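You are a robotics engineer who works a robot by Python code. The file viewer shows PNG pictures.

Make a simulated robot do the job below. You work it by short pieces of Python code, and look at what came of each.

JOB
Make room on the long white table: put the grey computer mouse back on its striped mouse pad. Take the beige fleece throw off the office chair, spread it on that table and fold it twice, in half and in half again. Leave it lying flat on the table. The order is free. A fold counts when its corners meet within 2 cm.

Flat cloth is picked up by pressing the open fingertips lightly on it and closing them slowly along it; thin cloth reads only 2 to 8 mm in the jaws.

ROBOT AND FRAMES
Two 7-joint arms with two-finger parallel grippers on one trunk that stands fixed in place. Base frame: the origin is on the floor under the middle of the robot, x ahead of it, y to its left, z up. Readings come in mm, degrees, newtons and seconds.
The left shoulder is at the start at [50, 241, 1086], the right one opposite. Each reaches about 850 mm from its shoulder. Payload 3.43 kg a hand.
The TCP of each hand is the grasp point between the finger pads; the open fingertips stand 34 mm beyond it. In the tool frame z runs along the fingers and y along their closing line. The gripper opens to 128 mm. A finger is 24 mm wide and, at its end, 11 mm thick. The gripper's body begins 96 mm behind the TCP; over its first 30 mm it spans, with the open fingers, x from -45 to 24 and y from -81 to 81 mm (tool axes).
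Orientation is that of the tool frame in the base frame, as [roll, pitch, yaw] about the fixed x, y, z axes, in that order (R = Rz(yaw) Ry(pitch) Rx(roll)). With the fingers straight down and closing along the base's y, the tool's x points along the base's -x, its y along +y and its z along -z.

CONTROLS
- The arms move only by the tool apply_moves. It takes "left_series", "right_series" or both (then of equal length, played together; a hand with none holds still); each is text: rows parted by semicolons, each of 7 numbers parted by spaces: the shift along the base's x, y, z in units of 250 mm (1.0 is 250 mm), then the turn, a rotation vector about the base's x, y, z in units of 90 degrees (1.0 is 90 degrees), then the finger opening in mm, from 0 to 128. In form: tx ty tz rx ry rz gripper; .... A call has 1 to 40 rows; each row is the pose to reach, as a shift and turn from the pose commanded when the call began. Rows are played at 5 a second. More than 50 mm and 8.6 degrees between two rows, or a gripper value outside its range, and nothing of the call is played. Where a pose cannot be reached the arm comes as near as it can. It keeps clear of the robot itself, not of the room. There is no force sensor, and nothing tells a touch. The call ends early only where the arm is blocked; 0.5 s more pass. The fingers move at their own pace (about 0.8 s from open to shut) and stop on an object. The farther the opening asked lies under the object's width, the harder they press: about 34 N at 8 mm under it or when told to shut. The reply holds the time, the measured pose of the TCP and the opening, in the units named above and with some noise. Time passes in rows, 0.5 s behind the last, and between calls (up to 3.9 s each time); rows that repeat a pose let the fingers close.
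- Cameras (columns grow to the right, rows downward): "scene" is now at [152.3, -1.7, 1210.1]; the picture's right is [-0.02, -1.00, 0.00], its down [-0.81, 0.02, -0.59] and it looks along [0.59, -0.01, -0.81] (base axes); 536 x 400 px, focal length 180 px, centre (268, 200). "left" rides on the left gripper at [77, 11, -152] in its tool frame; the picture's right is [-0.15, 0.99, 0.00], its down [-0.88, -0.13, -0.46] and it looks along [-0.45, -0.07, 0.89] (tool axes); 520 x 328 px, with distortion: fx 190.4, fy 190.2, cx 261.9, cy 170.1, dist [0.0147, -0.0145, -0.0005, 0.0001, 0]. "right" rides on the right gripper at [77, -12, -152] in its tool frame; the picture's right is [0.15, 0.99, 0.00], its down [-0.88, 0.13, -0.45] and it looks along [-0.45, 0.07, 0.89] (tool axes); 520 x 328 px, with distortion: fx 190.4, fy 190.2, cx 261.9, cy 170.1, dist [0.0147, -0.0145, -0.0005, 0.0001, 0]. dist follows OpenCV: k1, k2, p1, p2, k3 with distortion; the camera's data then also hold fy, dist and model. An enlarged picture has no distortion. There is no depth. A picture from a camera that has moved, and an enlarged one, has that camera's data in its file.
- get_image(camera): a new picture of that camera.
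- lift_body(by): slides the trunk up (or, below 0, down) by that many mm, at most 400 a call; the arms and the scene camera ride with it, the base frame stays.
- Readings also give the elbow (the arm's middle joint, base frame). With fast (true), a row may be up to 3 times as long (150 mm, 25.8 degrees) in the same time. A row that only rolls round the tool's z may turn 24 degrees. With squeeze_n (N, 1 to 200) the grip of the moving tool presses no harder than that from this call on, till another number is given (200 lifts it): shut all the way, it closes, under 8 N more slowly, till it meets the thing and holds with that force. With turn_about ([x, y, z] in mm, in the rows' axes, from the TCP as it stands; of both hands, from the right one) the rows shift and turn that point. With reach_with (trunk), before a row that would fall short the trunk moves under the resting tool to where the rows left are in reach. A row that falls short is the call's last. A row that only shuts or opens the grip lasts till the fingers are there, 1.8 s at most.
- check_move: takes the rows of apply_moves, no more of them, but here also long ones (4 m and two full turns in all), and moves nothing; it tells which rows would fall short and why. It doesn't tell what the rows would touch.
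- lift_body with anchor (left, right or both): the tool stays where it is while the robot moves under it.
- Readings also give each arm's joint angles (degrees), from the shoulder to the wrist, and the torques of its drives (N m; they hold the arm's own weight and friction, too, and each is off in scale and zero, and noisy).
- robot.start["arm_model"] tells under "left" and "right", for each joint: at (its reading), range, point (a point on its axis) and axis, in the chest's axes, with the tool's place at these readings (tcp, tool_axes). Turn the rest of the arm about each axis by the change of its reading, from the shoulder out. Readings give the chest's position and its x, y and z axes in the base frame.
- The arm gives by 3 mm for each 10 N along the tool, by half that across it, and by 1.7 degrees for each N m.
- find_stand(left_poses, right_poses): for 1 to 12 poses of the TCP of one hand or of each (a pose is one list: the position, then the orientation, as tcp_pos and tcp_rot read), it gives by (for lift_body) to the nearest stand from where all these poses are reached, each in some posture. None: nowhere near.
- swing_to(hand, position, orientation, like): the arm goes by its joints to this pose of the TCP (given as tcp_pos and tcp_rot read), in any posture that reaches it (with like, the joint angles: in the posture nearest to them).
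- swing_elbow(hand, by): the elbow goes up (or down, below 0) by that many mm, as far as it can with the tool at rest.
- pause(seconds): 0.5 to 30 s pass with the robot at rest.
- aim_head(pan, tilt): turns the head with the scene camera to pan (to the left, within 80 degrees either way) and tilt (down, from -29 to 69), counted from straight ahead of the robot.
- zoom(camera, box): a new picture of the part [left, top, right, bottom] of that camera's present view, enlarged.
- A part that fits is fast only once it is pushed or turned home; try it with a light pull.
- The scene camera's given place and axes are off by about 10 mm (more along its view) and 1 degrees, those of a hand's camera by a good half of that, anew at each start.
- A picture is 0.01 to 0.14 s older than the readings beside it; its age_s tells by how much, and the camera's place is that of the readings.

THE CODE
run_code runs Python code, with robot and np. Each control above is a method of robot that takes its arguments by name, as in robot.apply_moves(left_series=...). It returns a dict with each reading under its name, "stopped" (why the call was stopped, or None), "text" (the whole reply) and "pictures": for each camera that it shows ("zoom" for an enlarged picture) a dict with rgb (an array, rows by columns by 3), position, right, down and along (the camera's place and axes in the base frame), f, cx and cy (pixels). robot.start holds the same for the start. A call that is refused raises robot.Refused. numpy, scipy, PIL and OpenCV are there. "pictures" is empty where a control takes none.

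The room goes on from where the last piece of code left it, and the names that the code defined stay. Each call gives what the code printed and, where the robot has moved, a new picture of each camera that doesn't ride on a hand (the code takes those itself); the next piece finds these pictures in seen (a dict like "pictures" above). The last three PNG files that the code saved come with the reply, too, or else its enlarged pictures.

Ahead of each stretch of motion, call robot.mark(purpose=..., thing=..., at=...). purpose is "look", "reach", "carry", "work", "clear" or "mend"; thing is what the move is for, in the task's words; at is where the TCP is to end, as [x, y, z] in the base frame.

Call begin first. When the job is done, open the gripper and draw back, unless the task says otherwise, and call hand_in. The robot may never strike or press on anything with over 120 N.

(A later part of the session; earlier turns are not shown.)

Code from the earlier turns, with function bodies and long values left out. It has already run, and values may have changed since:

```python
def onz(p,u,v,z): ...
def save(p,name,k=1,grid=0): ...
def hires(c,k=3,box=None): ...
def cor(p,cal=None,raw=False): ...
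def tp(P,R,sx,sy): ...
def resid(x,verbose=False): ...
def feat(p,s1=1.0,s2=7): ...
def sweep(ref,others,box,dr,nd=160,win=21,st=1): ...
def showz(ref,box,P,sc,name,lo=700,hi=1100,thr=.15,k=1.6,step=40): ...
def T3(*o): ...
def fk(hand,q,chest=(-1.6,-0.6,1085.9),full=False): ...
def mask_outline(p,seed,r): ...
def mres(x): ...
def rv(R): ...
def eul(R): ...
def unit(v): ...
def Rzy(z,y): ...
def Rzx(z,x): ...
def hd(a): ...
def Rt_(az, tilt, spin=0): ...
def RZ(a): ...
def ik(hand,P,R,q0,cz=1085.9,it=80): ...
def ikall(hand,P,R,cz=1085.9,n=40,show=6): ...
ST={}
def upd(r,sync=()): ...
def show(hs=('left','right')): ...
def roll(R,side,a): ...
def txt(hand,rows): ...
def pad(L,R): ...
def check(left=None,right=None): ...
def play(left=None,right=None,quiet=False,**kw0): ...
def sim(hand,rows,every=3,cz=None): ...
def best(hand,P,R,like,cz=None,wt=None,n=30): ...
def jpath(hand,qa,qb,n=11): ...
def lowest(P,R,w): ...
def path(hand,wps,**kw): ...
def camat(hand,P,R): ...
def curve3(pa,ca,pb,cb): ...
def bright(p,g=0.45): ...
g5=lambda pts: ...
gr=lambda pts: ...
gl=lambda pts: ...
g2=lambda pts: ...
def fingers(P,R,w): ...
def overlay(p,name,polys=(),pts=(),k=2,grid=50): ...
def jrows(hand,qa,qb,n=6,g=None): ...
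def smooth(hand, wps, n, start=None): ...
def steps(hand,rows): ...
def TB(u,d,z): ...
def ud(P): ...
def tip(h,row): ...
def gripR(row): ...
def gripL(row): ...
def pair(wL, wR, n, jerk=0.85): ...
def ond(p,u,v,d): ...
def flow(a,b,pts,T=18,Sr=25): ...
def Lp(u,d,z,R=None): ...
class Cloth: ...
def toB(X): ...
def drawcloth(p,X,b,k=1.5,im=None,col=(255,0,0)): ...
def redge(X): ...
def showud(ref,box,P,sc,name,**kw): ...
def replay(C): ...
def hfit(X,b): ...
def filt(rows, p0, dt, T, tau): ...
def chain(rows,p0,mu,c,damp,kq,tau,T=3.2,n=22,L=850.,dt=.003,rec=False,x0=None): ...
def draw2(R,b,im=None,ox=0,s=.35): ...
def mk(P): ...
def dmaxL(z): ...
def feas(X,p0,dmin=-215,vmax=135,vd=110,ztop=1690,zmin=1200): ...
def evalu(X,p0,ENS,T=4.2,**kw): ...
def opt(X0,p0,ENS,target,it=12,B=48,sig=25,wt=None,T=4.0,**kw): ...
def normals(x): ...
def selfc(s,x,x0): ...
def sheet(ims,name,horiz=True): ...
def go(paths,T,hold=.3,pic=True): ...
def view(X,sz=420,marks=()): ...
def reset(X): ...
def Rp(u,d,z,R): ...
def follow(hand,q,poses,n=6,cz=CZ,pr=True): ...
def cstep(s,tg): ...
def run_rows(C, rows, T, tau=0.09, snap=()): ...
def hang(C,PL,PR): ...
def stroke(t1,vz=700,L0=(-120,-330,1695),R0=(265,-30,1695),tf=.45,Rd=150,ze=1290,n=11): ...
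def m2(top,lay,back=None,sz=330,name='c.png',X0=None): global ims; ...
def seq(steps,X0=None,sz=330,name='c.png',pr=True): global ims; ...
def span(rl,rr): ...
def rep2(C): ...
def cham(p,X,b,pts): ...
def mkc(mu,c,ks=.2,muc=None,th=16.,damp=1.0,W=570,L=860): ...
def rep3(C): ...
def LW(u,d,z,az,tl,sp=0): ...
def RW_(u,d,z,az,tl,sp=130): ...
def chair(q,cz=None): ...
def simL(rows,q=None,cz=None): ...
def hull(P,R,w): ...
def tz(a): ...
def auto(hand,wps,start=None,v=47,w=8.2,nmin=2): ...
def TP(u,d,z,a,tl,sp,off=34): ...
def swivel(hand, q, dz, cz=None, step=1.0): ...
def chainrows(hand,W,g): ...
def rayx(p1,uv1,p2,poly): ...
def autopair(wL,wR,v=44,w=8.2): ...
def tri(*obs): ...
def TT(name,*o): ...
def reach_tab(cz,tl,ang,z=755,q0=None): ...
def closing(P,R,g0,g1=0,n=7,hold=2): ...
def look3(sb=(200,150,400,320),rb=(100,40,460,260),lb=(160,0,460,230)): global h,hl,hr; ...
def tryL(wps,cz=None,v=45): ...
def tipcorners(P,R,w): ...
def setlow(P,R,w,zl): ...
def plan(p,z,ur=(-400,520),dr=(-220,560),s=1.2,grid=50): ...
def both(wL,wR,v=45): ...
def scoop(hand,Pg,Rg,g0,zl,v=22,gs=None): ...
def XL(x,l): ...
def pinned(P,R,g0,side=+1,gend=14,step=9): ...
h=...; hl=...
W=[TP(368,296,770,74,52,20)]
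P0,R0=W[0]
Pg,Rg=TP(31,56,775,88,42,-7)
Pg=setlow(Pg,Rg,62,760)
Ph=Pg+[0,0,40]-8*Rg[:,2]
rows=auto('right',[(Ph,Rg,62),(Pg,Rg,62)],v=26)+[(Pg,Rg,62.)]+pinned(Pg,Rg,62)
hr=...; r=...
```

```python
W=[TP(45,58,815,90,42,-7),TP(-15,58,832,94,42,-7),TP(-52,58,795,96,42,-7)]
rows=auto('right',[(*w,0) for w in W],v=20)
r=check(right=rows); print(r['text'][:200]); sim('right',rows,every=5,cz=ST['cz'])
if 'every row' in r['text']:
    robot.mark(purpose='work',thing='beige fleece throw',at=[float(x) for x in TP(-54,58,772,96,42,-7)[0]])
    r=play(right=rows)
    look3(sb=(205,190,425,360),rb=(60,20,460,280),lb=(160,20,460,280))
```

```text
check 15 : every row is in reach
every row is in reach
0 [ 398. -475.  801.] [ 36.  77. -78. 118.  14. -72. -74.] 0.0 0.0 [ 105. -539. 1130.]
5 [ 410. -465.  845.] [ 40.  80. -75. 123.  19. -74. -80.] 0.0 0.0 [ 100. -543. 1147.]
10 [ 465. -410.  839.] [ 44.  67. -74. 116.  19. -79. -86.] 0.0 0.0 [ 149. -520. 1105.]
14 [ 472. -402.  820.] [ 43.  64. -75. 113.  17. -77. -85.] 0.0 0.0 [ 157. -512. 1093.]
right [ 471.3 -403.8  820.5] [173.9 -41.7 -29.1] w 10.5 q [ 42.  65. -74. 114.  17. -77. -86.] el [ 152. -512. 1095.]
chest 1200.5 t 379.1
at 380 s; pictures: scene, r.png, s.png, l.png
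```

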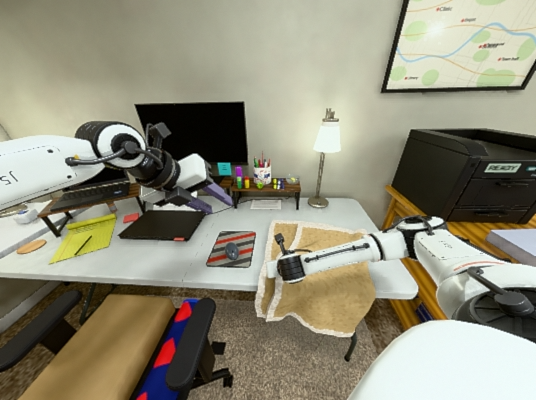

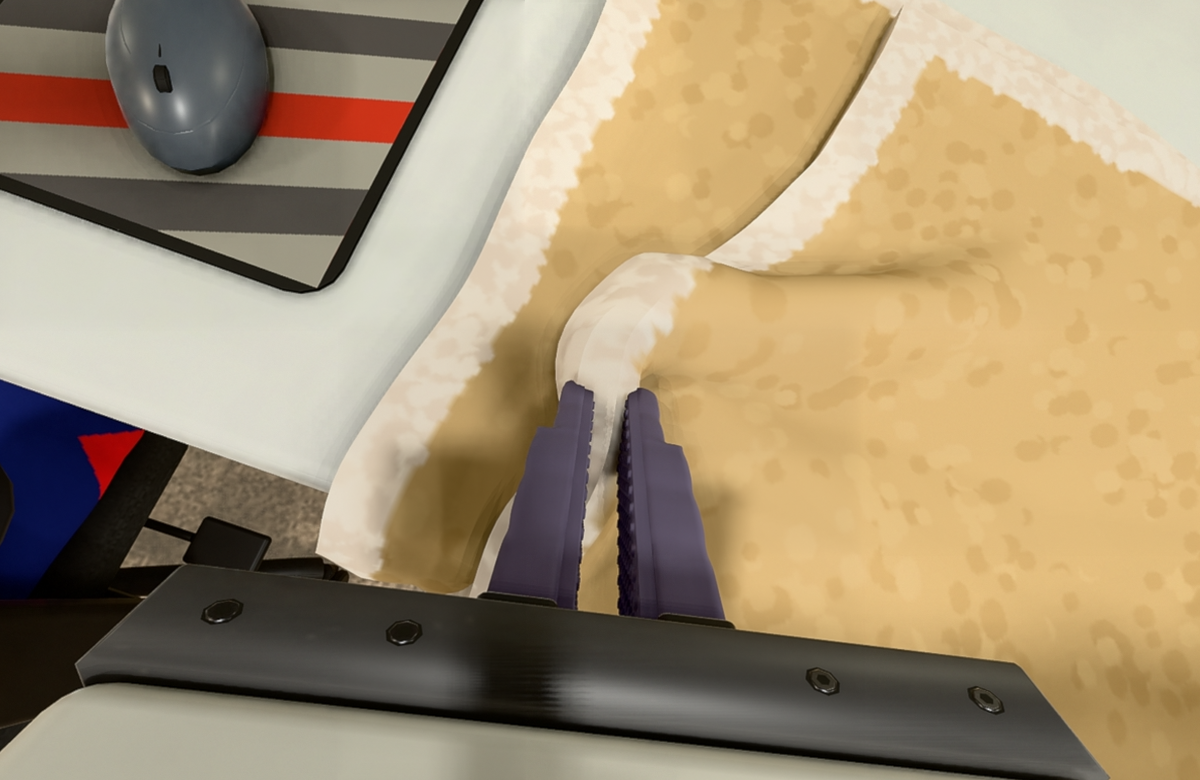

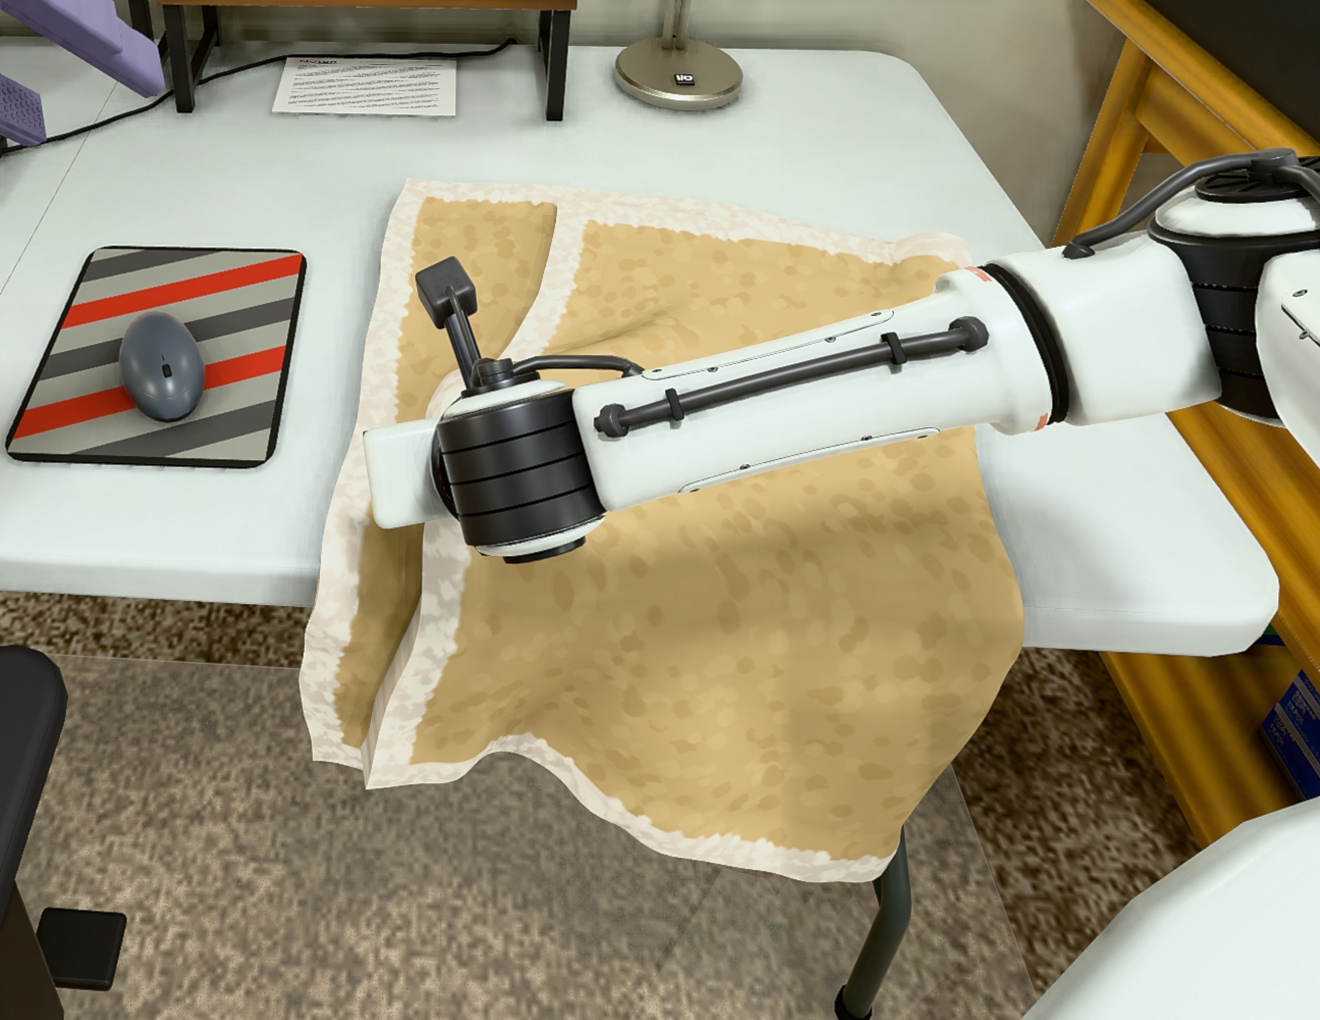

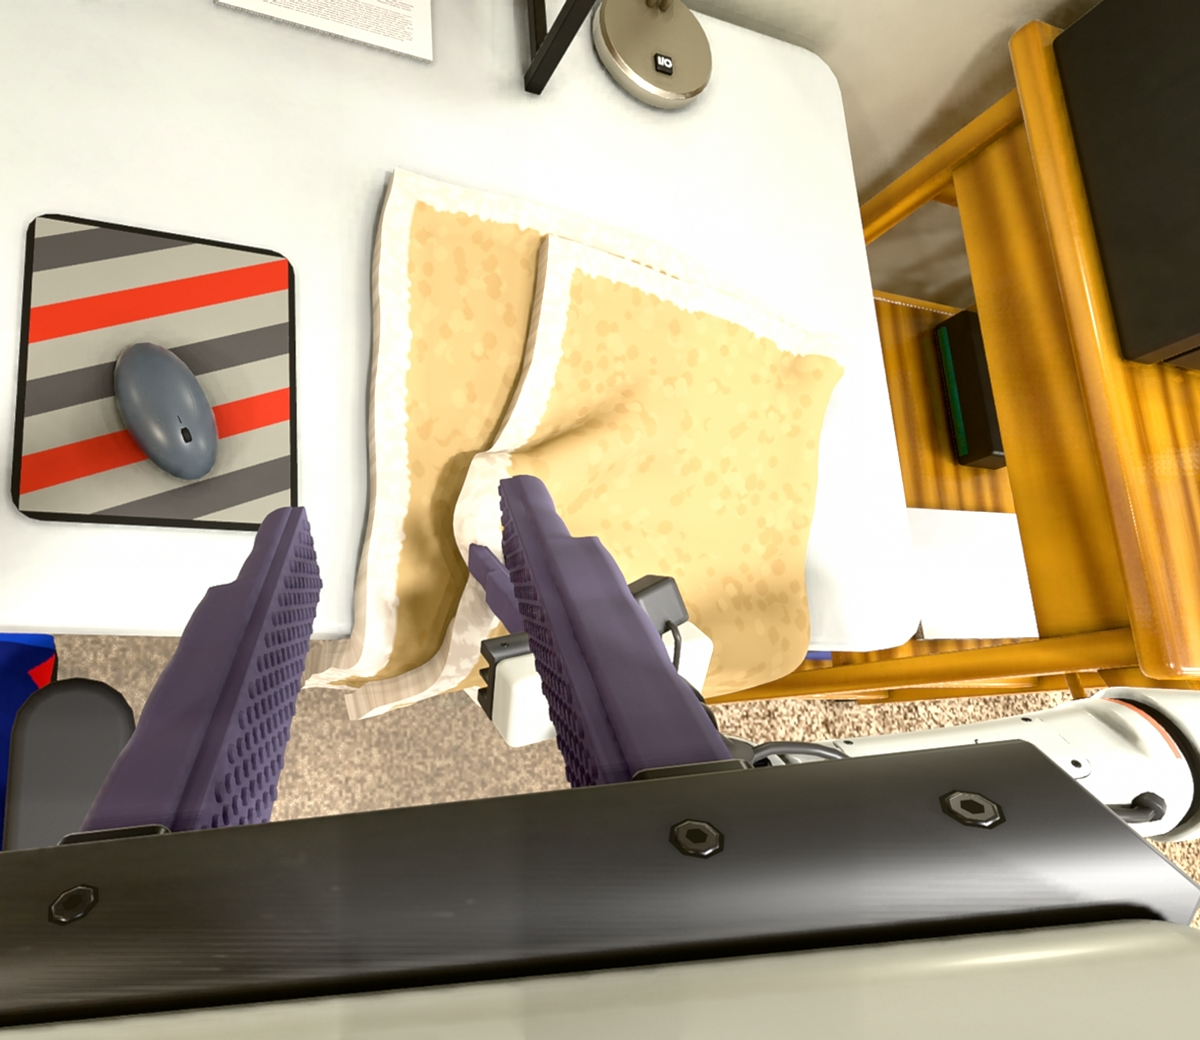

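```python
W0=TP(-56,58,774,96,42,-7); P0,R0=W0
rows=auto('right',[(*W0,0)],v=14)+[(P0-R0[:,1]*10,R0,32.),(P0-R0[:,1]*22,R0,56.)]
robot.mark(purpose='clear',thing='beige fleece throw',at=[float(x) for x in W0[0]])
r=play(right=rows)
DZ=165
W1=TP(-65,55,850,96,44,-5); W2=TP(80,210,950,90,50,0); W3=TP(195,315,850+DZ,84,55,0)
rows=auto('right',[(*W1,60),(*W2,70),(*W3,76)],v=44)
r=check(right=rows); print(r['text'][:200]); sim('right',rows,every=4,cz=ST['cz'])
if 'every row' in r['text']:
    robot.mark(purpose='reach',thing='beige fleece throw',at=[float(x) for x in TP(200,340,775,84,55,0)[0]])
    r=play(right=rows)
    hA0=hires('scene',6,(205,190,425,360)); hA0['cam']='scene'
    print('chair',chair(ST['left']['q'],ST['cz']-DZ))
    r=robot.lift_body(by=-DZ); upd(r,('left','right')); show()
    look3(sb=(205,150,425,330),rb=(60,60,460,280),lb=(160,0,460,240))
```

```text
right [ 487. -381.  798.] [173.8 -41.6 -29.2] w 56.6 q [ 42.  58. -75. 108.  15. -78. -85.] el [ 172. -494. 1072.]
chest 1200.5 t 380.9
check 21 : every row is in reach
every row is in reach
0 [ 487. -381.  801.] [ 42.  58. -75. 108.  15. -78. -85.] 0.0 0.0 [ 174. -495. 1071.]
4 [ 481. -385.  846.] [ 45.  62. -73. 115.  18. -83. -86.] 0.0 0.0 [ 167. -506. 1089.]
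8 [ 482. -469.  928.] [ 49.  76. -66. 119.  26. -79. -89.] 0.0 0.0 [ 123. -538. 1146.]
12 [ 486. -623.  982.] [ 51.  89. -63. 105.  35. -61. -99.] 0.0 0.0 [  71. -552. 1194.]
16 [ 481. -722. 1023.] [  53.   92.  -61.   91.   41.  -53. -110.] 0.0 0.0 [  62. -552. 1203.]
20 [ 480. -751. 1035.] [  54.   91.  -60.   85.   42.  -51. -114.] 0.0 0.0 [  63. -552. 1202.]
right [ 479.1 -751.6 1033.6] [-179.8  -54.8  -50.9] w 76.5 q [  51.   92.  -58.   86.   43.  -50. -114.] el [  62. -554. 1206.]
chest 1200.4 t 385.6
chair 135
left [ 541.3 -210.1  977.3] [151.9 -33.  -23.3] w 49.9 q [106.  -3. -92.  63. -73.  52.  35.] el [ 347.  205. 1118.]
right [ 478.2 -752.2  870.3] [-179.8  -54.8  -50.9] w 76.5 q [  51.   92.  -58.   86.   43.  -50. -114.] el [  62. -549. 1042.]
chest 1037.1 t 388.1
at 388 s; pictures: scene, r.png, s.png, l.png
```

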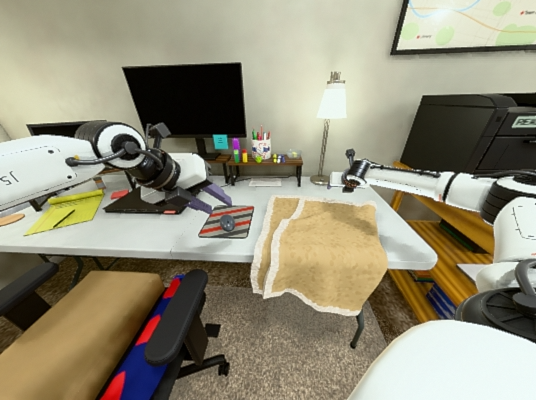

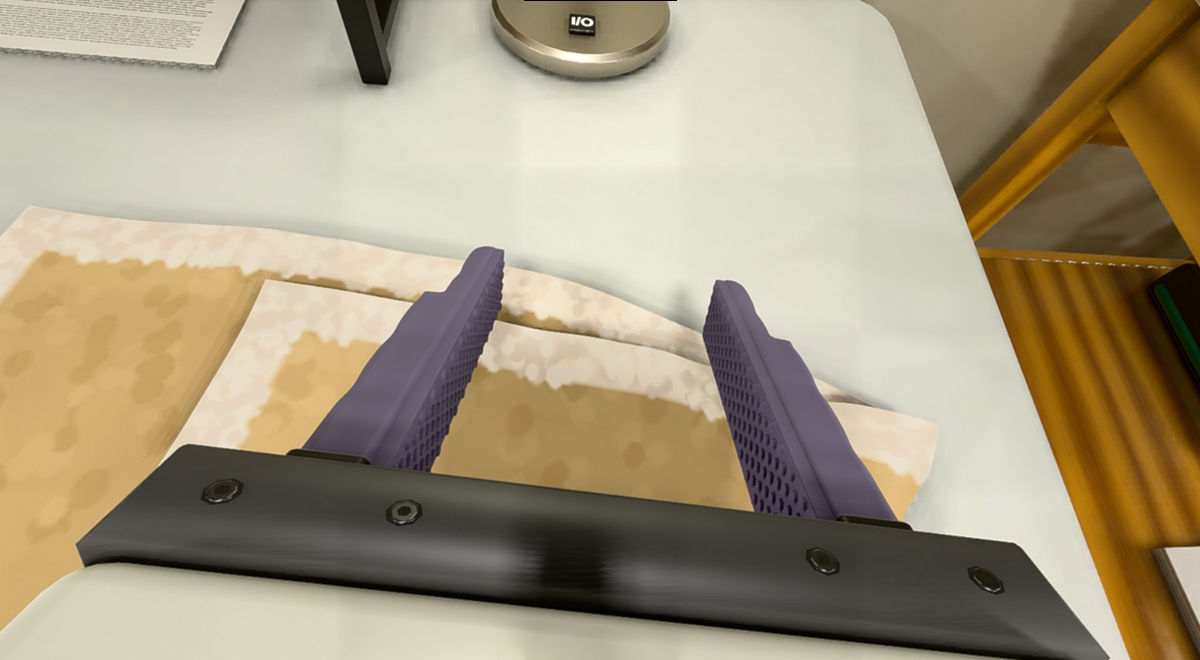

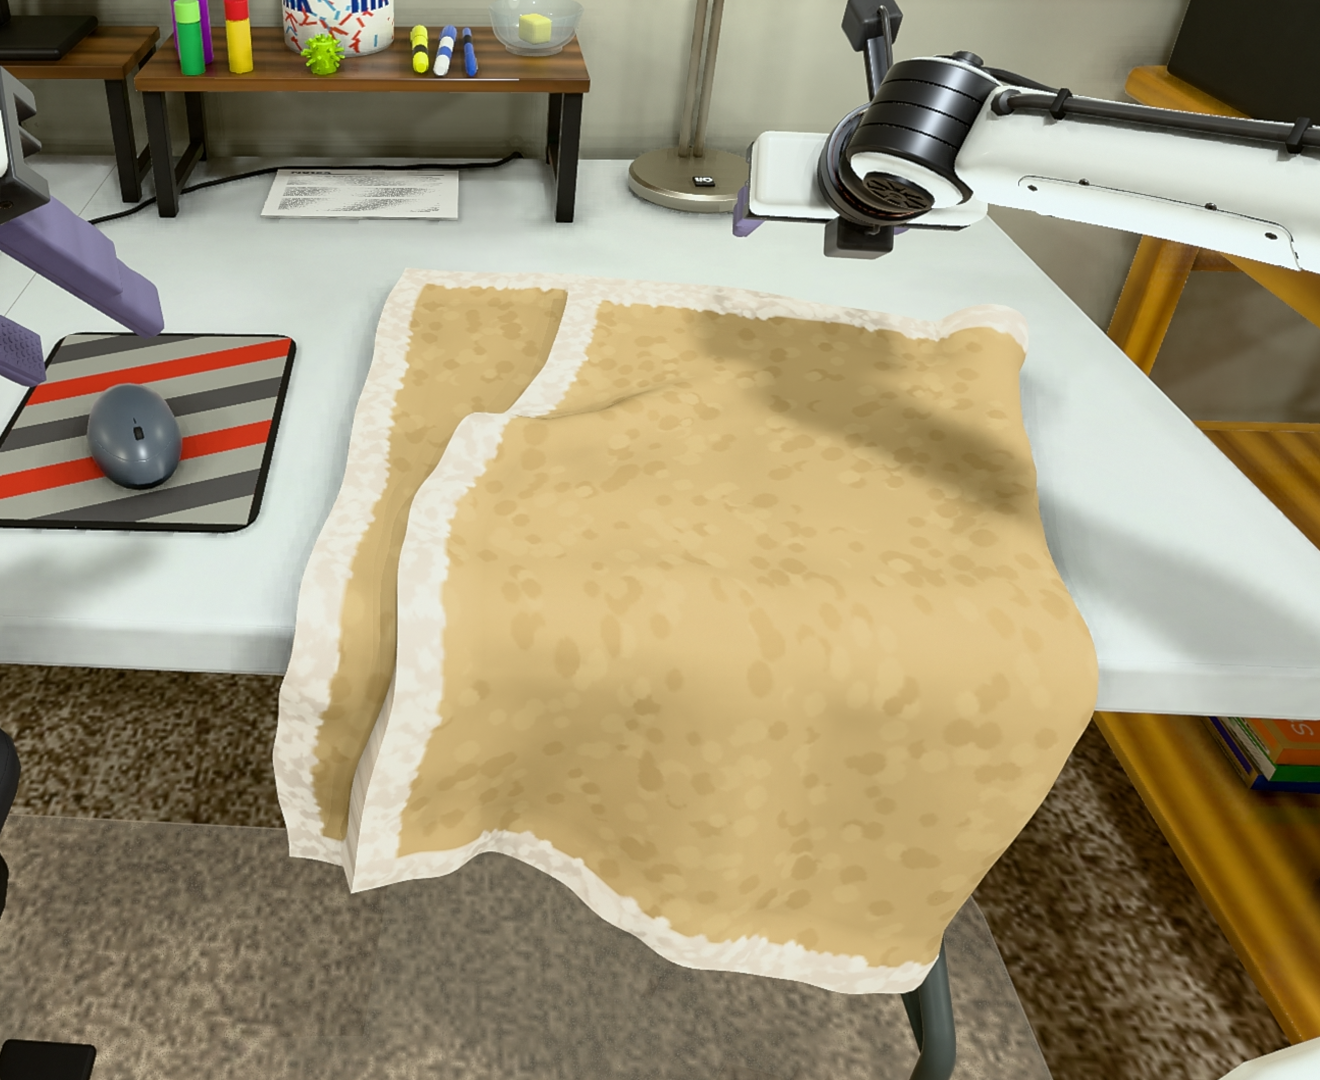

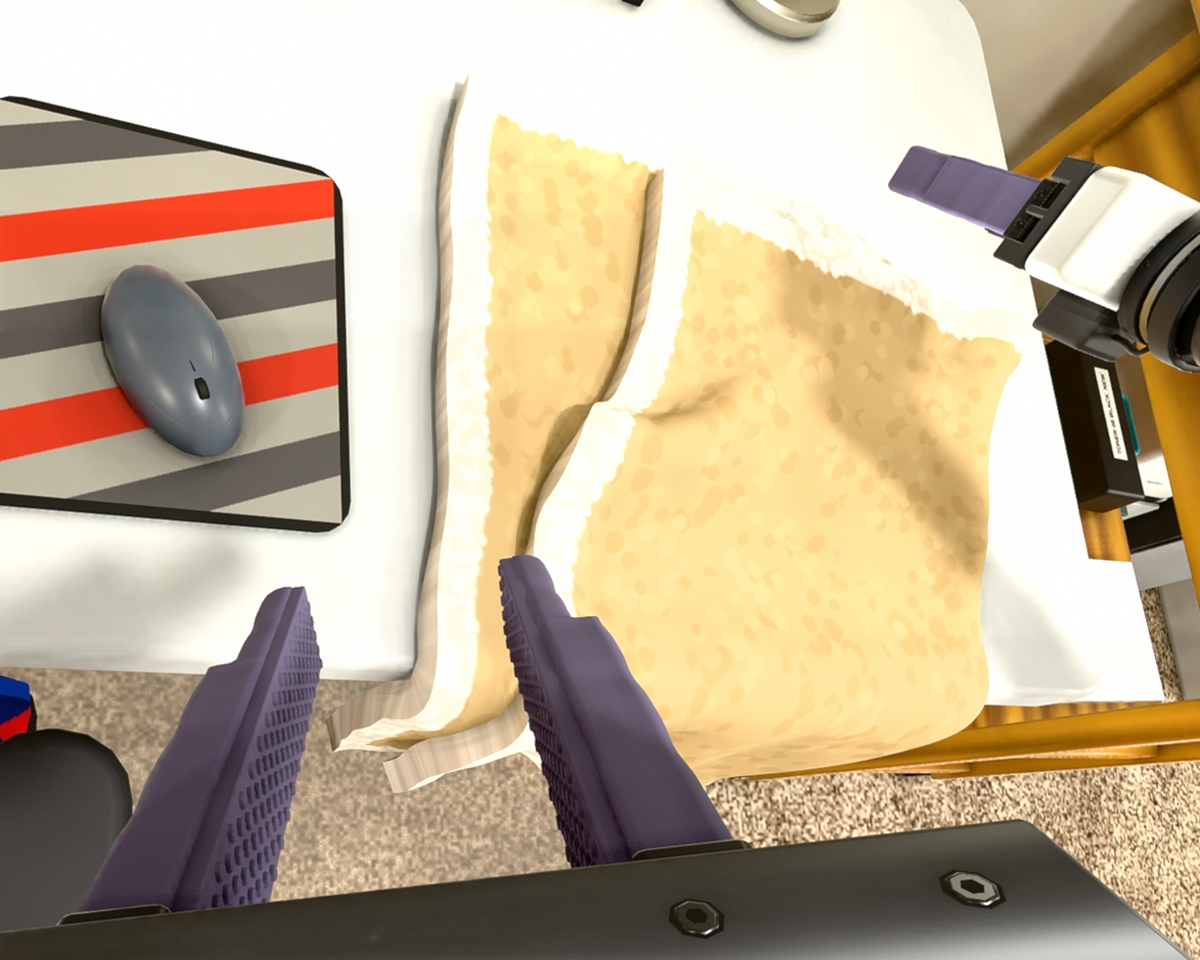

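```python
print('upper far',[np.round(ud(onz(cor(hr),u,v,774)))[:2] for u,v in [(267,280),(410,300),(540,330),(640,343),(840,405),(935,425)]])
print('lower far',[np.round(ud(onz(cor(hr),u,v,758)))[:2] for u,v in [(30,207),(260,228),(530,271),(640,305),(830,385)]])
Pg,Rg=TP(192,332,780,84,52,0); Pg=setlow(Pg,Rg,78,759)
Ph=Pg+[0,0,35]-5*Rg[:,2]
rows=auto('right',[(Ph,Rg,78),(Pg,Rg,78)],v=28)
rows+=[(Pg,Rg,float(g)) for g in (64,48,32,16,0)]
r=check(right=rows); print(r['text'][:200])
if 'every row' in r['text']:
    r=play(right=rows)
    hr=hires('right',4,(130,40,400,250)); hr['cam']='right'; save(hr,'r.png',1,False)
```

```text
upper far [array([ 36., 358.]), array([106., 350.]), array([171., 336.]), array([222., 331.]), array([321., 301.]), array([369., 292.])]
lower far [array([-104.,  406.]), array([ 15., 401.]), array([164., 382.]), array([226., 363.]), array([327., 318.])]
check 11 : every row is in reach
every row is in reach
right [ 496.7 -760.7  790.5] [-179.6  -52.5  -51.1] w 20.3 q [  47.   84.  -61.   75.   40.  -43. -111.] el [  93. -546. 1007.]
chest 1037.0 t 393.0
at 393 s; pictures: scene, r.png
```

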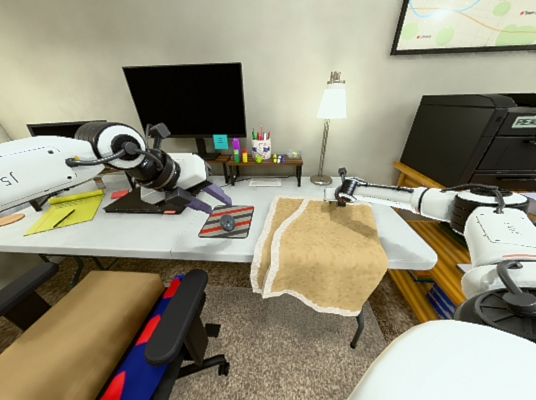

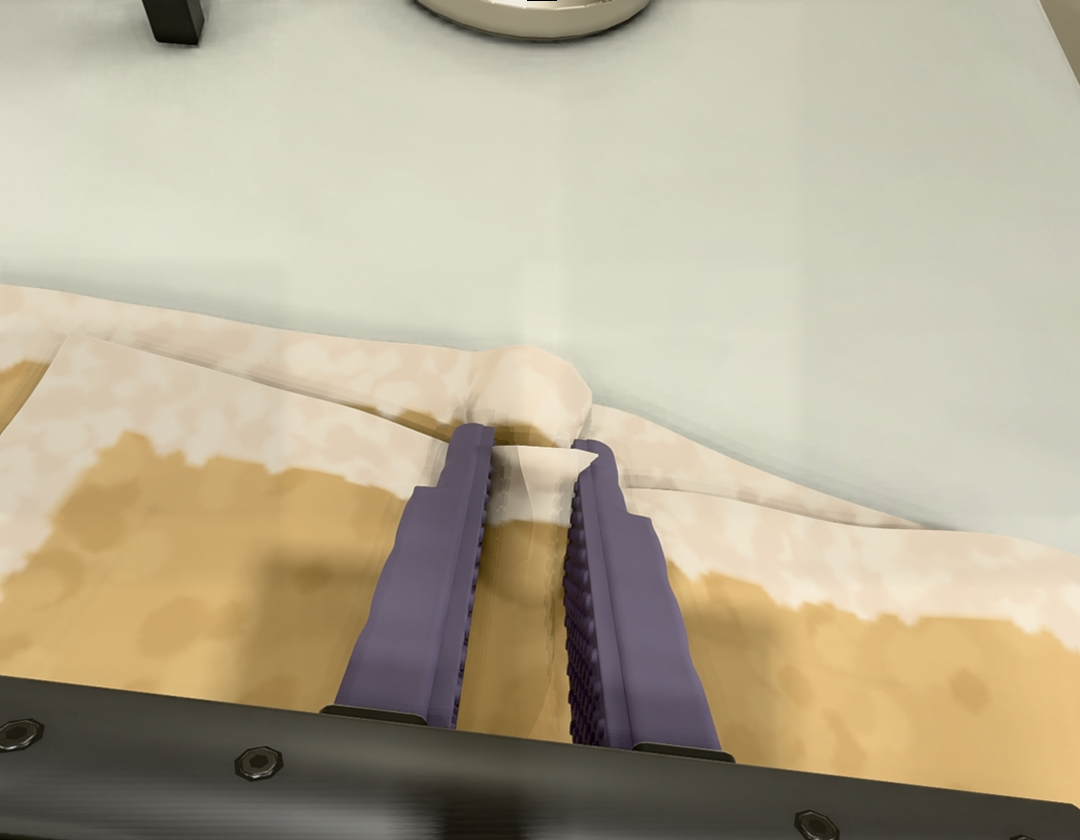

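```python
W=[TP(194,350,775,84,53,0),TP(203,430,775,85,60,0)]
rows=auto('right',[(*w,0) for w in W],v=16)
r=check(right=rows); print(r['text'][:200])
if 'every row' in r['text']:
    robot.mark(purpose='work',thing='beige fleece throw',at=[float(x) for x in W[-1][0]])
    r=play(right=rows)
    look3(sb=(205,150,425,330),rb=(60,60,460,280),lb=(160,0,460,240))
```

```text
check 12 : every row is in reach
every row is in reach
right [ 553.7 -836.5  790.6] [180. -60. -50.] w 19.8 q [  58.   66.  -63.   39.   42.  -27. -130.] el [ 177. -518.  972.]
chest 1037.3 t 395.7
at 397 s; pictures: scene, r.png, s.png, l.png
```

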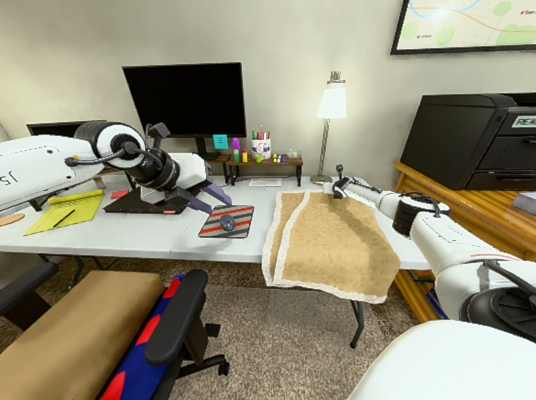

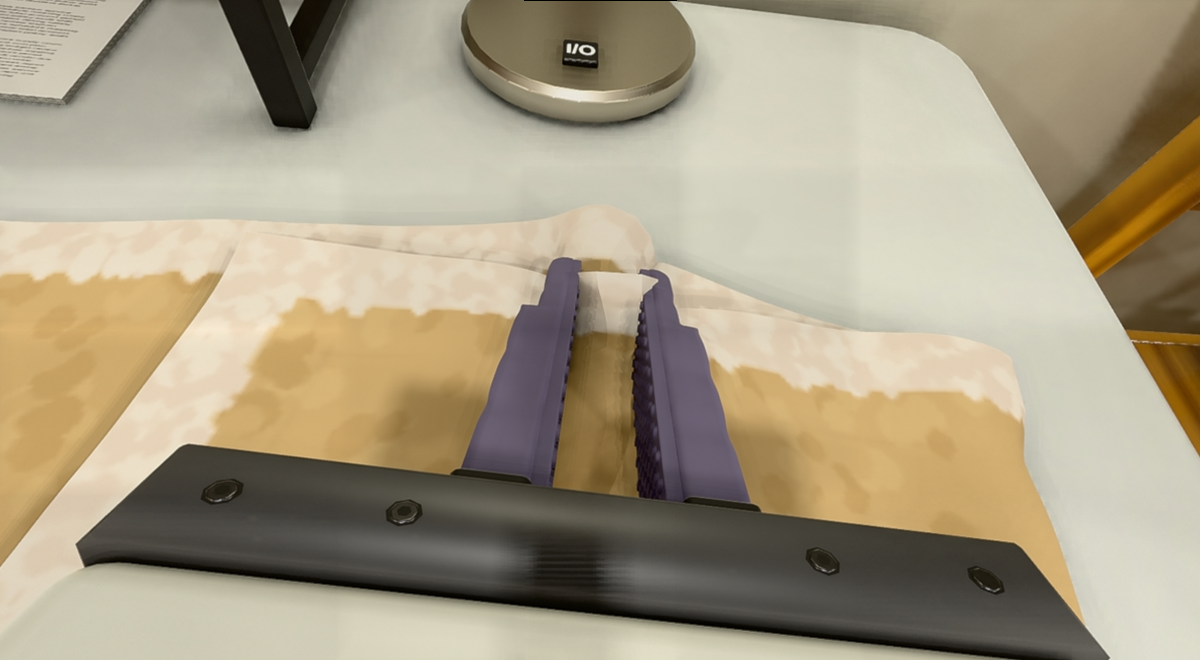

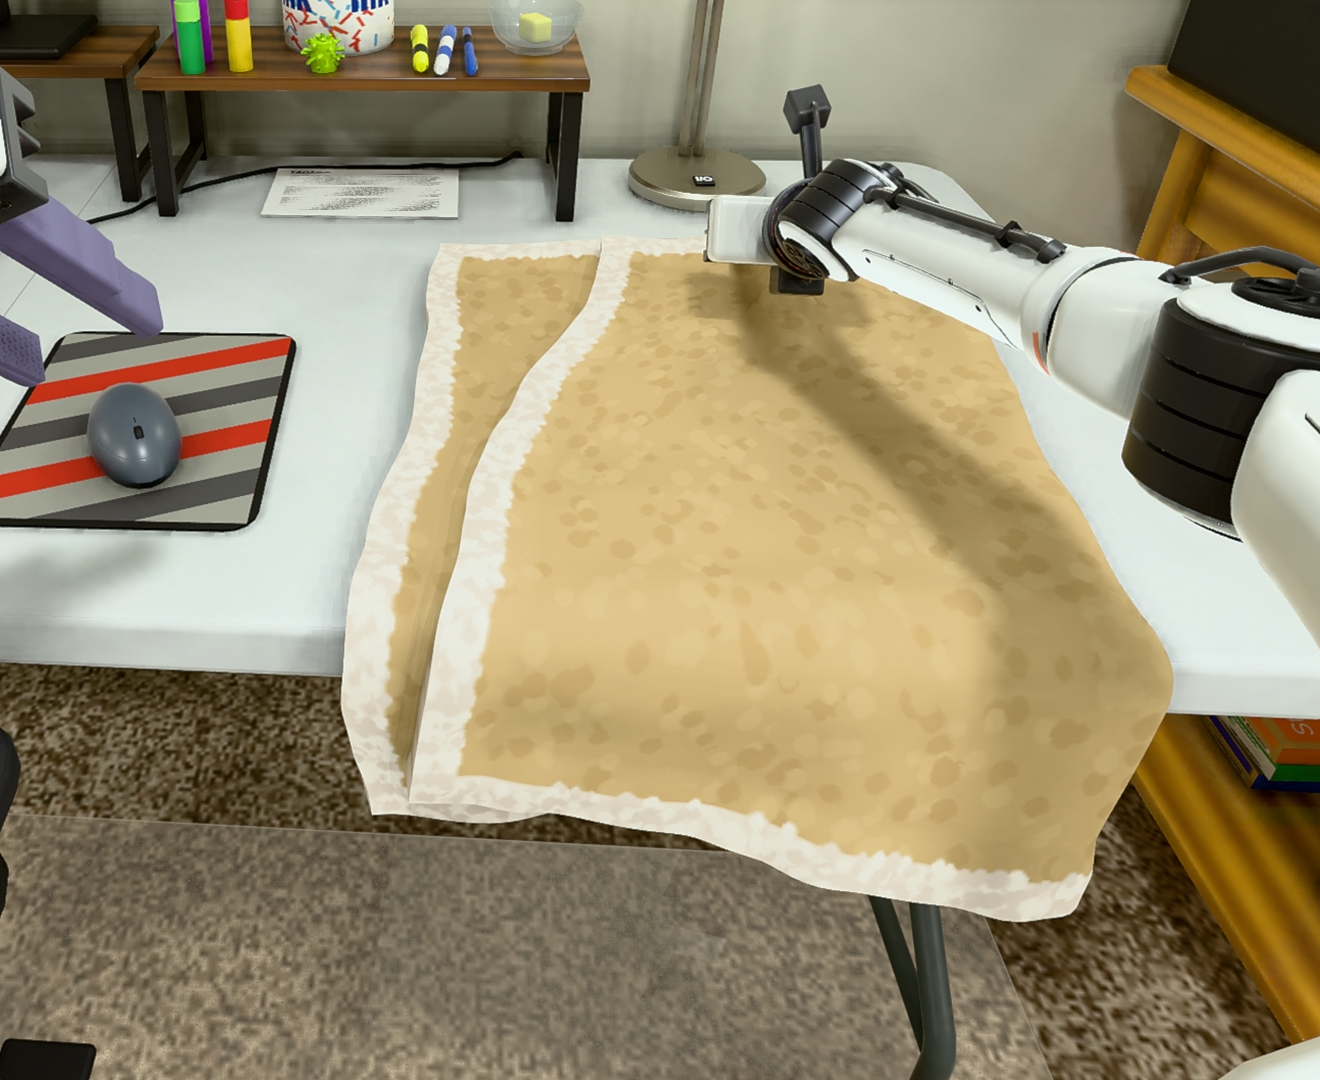

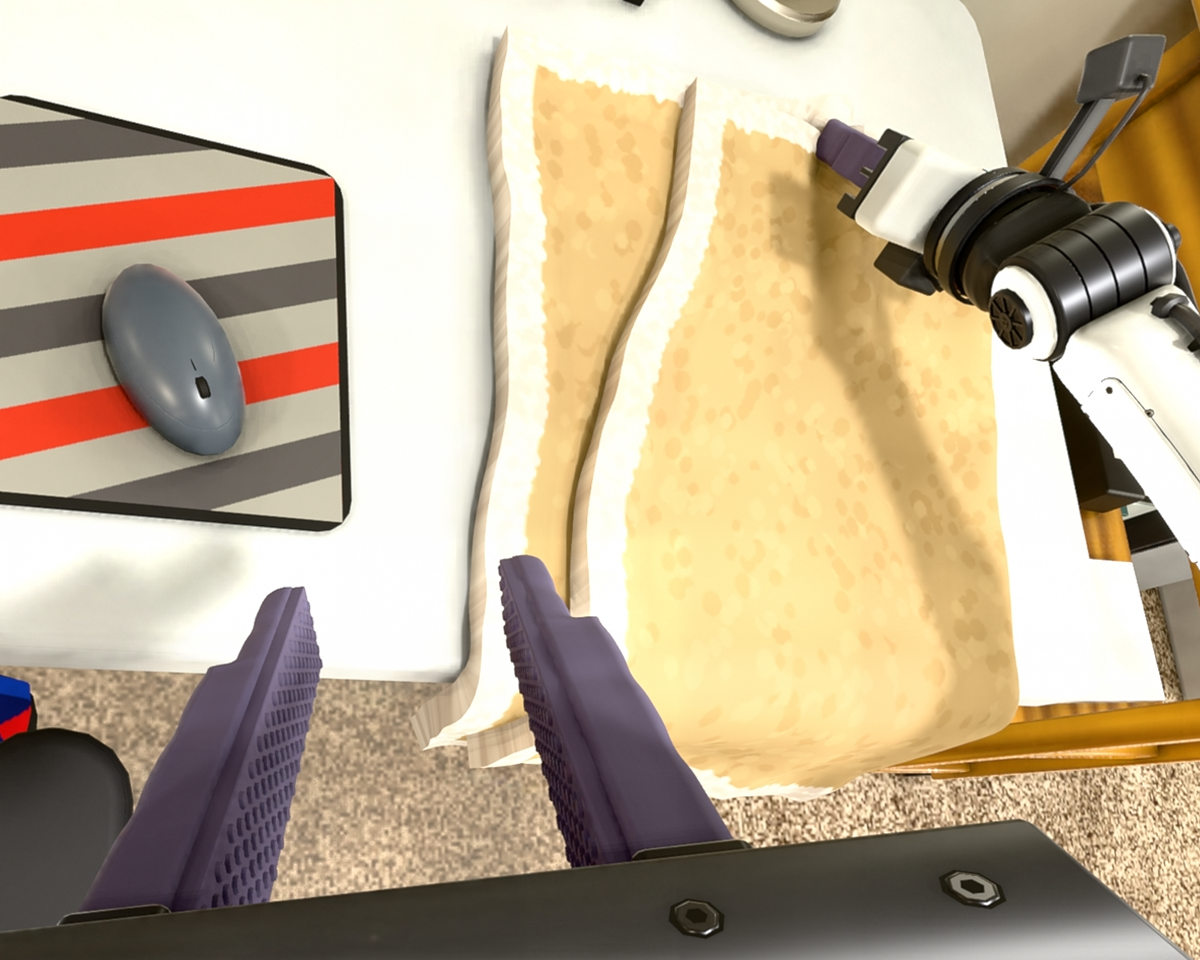

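```python
TT('B',(h,441,243),(hl,507,27))
TT('A',(h,603,238),(hl,697,78),(hr,243,234))
TT('C',(h,373,814),(hl,427,749))
TT('D',(h,411,802),(hl,483,768))
print('Ffar',np.round(ud(onz(cor(hr),1008,352,774))))
plan(h,765).save('ps.png')
```

```text
B [-75. 450. 762.] [0.3 0.3]
A [ 70. 443. 774.] [1.8 1.5 0.4]
C [-103.  -31.  627.] [2.9 2.9]
D [-79. -49. 666.] [4.1 4.1]
Ffar [356. 411. 774.]
at 397 s; pictures: ps.png
```

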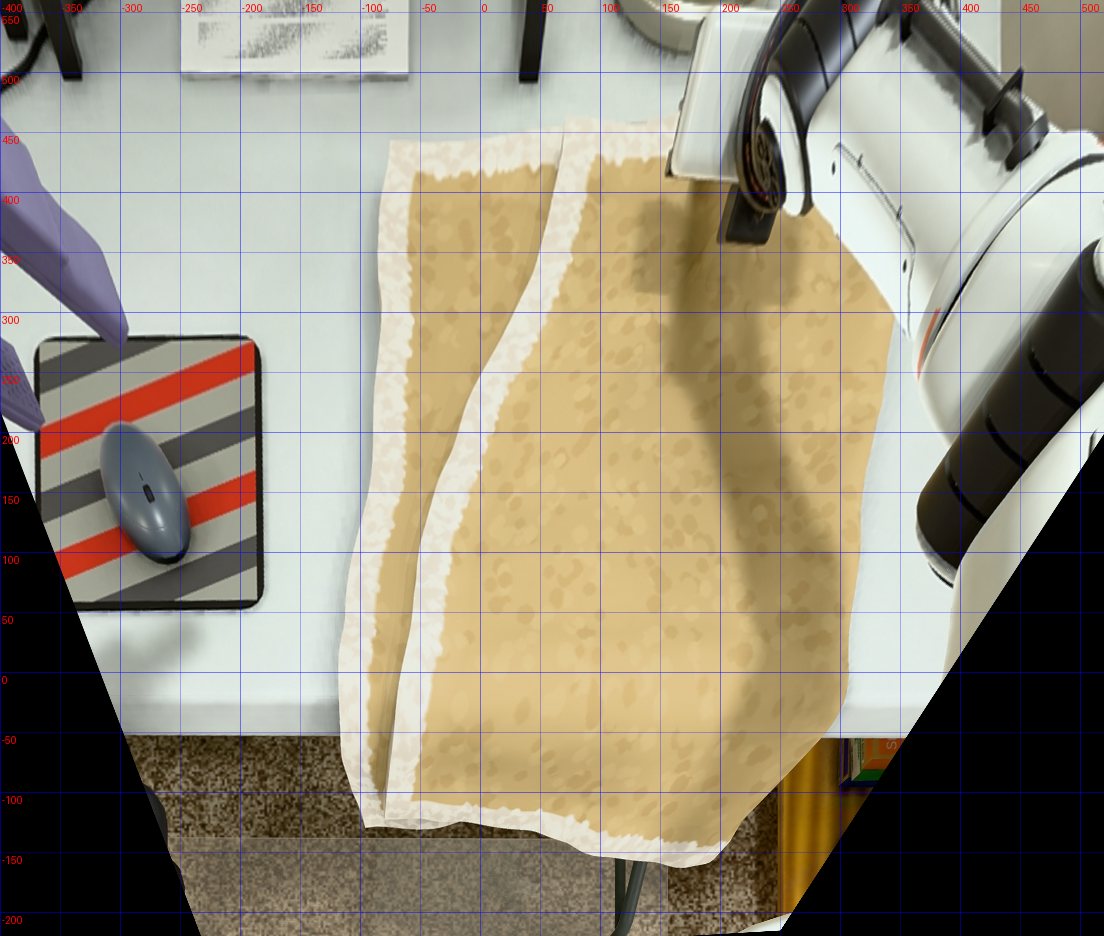

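```python
P0,R0=TP(203,442,775,85,62,0); P0=setlow(P0,R0,76,762)
rows=auto('right',[(P0,R0,0)],v=12)+[(P0,R0,float(g)) for g in (38,58,76)]
r=check(right=rows); print(r['text'][:200])
if 'every row' in r['text']:
    robot.mark(purpose='clear',thing='beige fleece throw',at=[float(x) for x in P0])
    r=play(right=rows)
    W1=TP(190,425,835,87,60,0); W2=TP(85,385,850,88,55,-7)
    rows=auto('right',[(*W1,72),(*W2,62)],v=36)
    robot.mark(purpose='reach',thing='beige fleece throw',at=[float(x) for x in W2[0]])
    r=play(right=rows)
    look3(sb=(205,150,425,330),rb=(60,60,460,280),lb=(160,0,460,240))
```

```text
check 5 : every row is in reach
every row is in reach
right [ 562.6 -845.1  788.5] [179.8 -62.3 -49.7] w 75.6 q [  60.   62.  -63.   30.   42.  -22. -133.] el [ 197. -504.  963.]
chest 1037.3 t 398.7
right [ 604.7 -724.1  867.3] [170.  -55.  -34.9] w 61.8 q [  68.   67.  -62.   62.   38.  -52. -134.] el [ 179. -520.  995.]
chest 1037.3 t 401.0
at 401 s; pictures: scene, r.png, s.png, l.png
```

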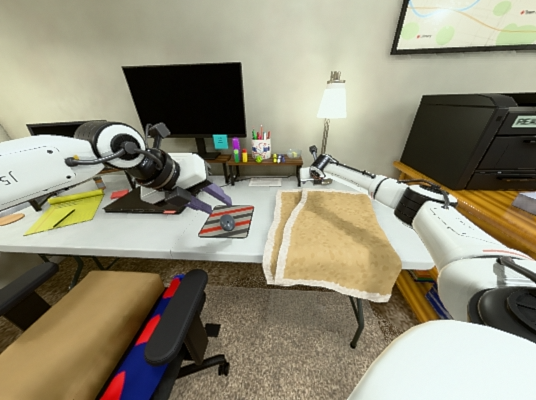

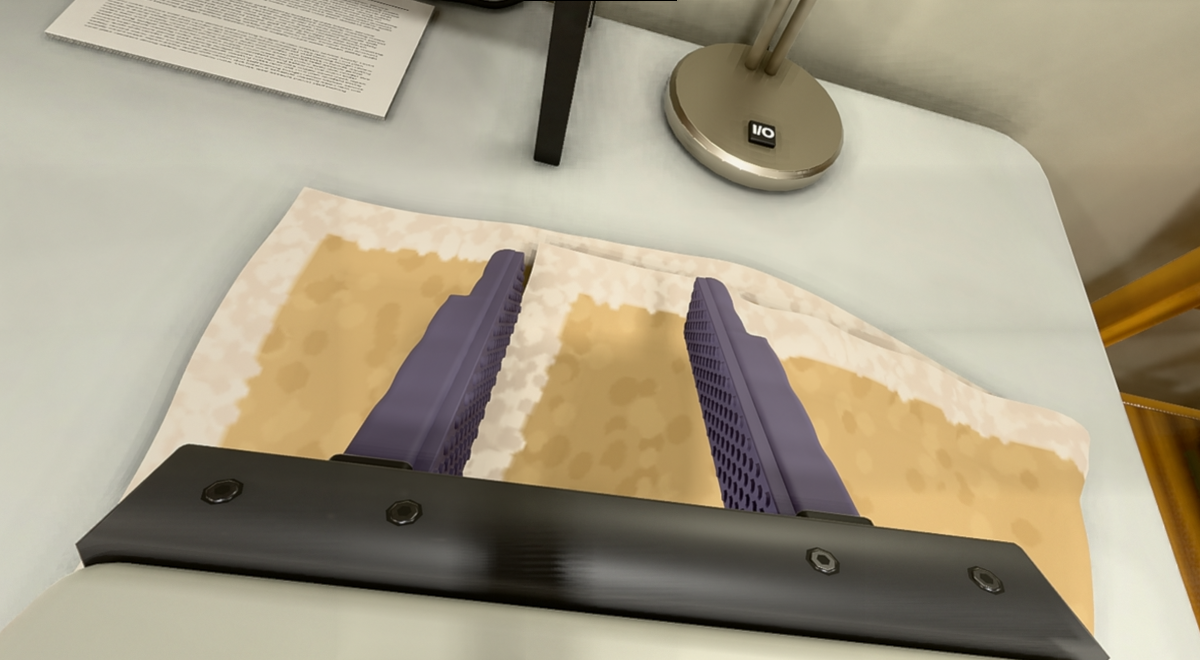

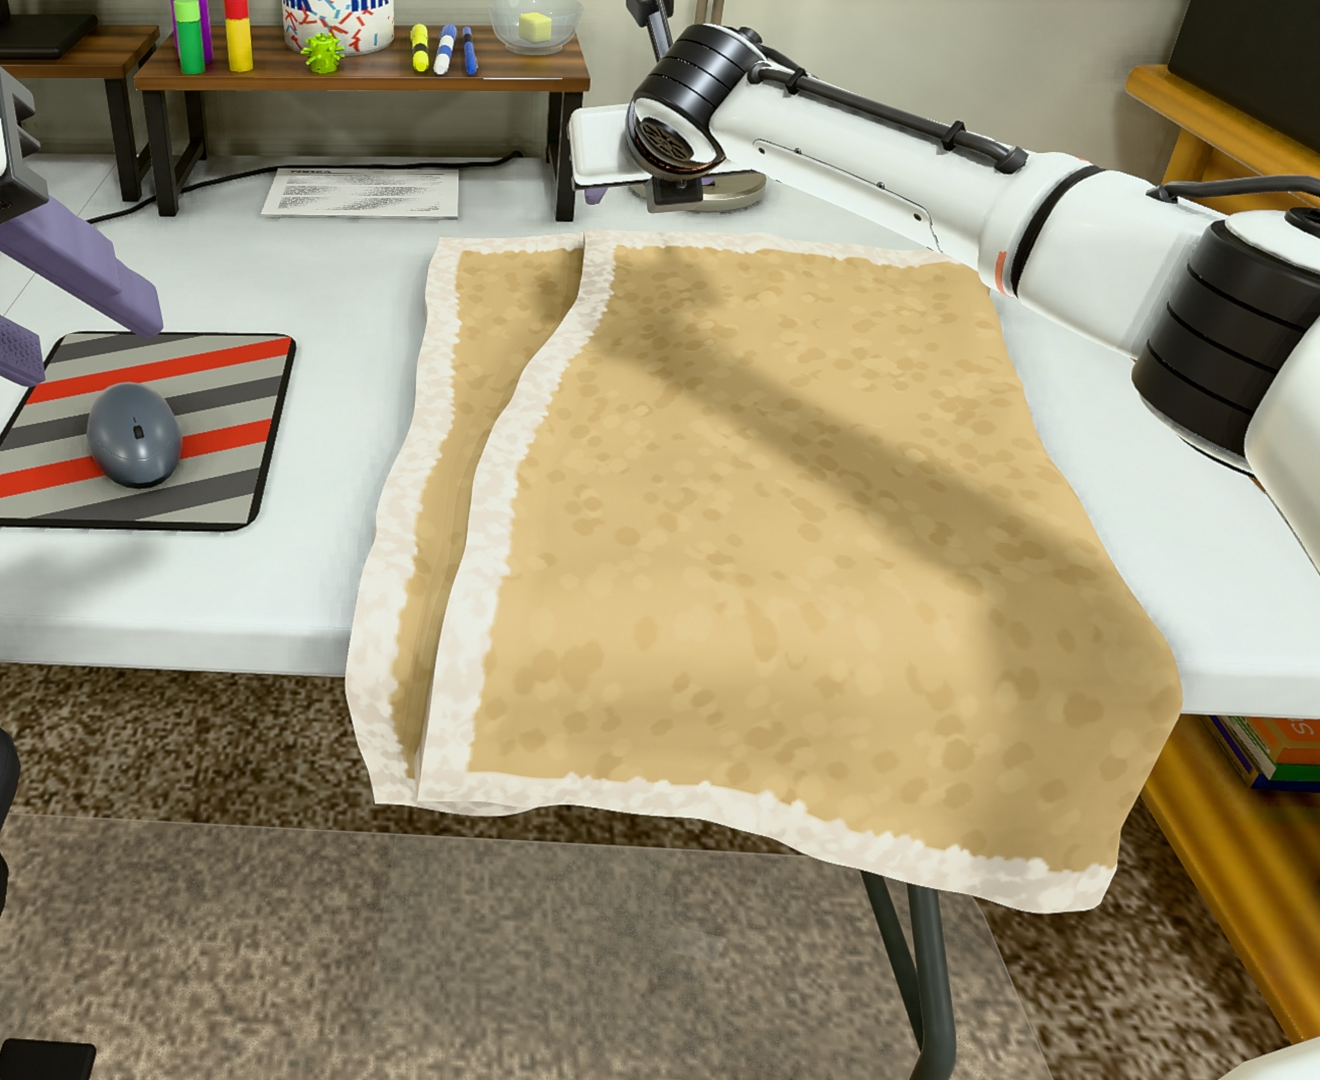

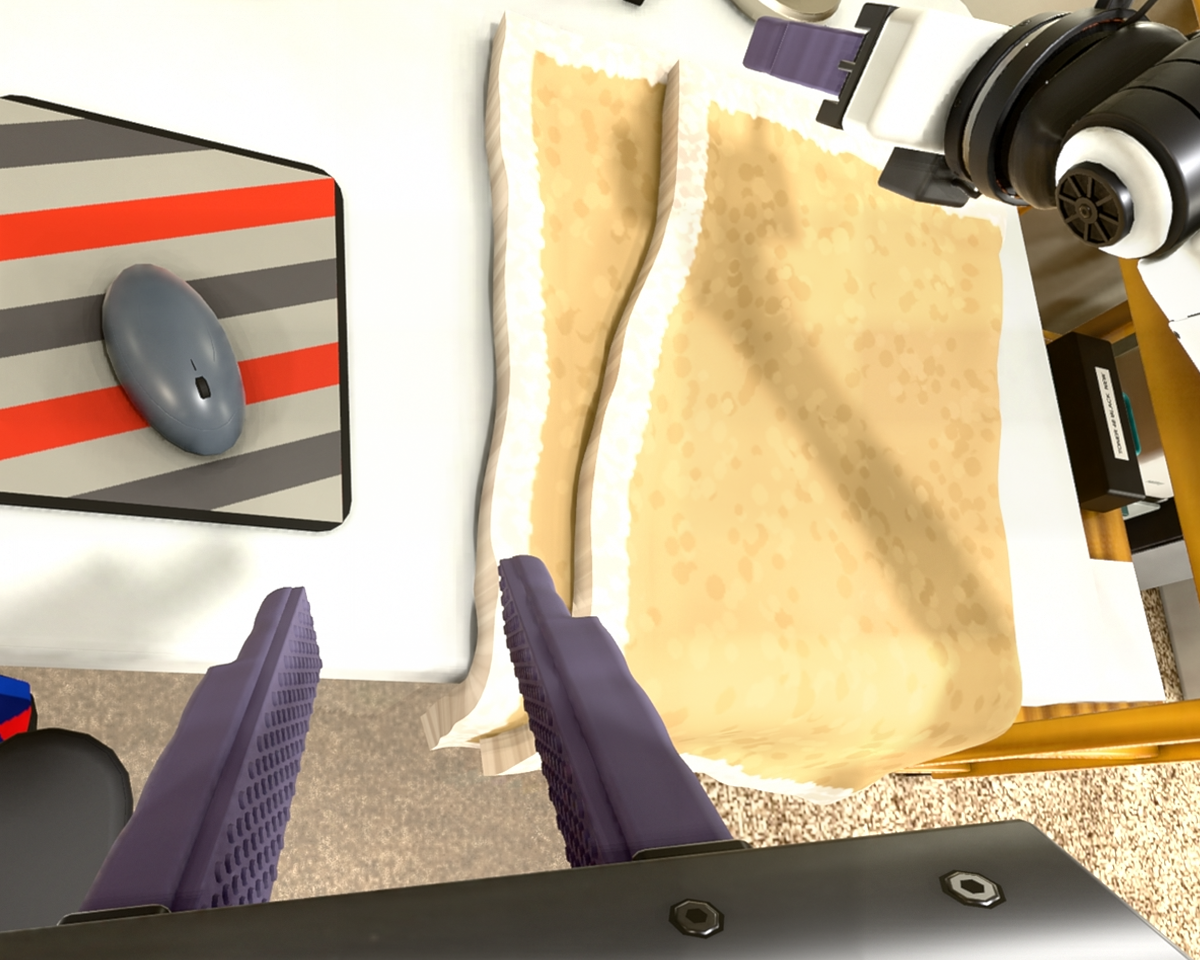

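```python
Bp=TT('B',(h,440,237),(hl,505,12),(hr,305,187))
Ap=TT('A',(h,586,233),(hl,679,61),(hr,539,242))
TT('C',(h,376,802),(hl,435,749)); TT('D',(h,419,799),(hl,494,774))
print('Ffar',np.round(ud(onz(cor(hr),1085,425,774))),np.round(ud(onz(cor(hr),1090,520,760))))
print('upper edge',[np.round(ud(onz(cor(hr),u,v,774)))[:2] for u,v in [(539,242),(520,310),(490,400),(465,470)]])
print('lower edge',[np.round(ud(onz(cor(hr),u,v,758)))[:2] for u,v in [(305,187),(250,265),(205,335),(150,450)]])
Pg,Rg=TP(78,418,775,89,55,-6); Pg=setlow(Pg,Rg,62,760)
overlay(hr,'r.png',fingers(Pg,Rg,62),(),1,0)
```

```text
B [-74. 468. 758.] [1.6 1.  0.8]
A [ 57. 456. 772.] [1.9 1.6 1.1]
C [-101.  -32.  640.] [2.5 2.5]
D [-75. -53. 675.] [3.6 3.6]
Ffar [381. 415. 774.] [383. 365. 760.]
upper edge [array([ 56., 455.]), array([ 54., 412.]), array([ 50., 363.]), array([ 47., 330.])]
lower edge [array([-74., 468.]), array([-80., 414.]), array([-84., 374.]), array([-82., 319.])]
at 401 s; pictures: r.png
```

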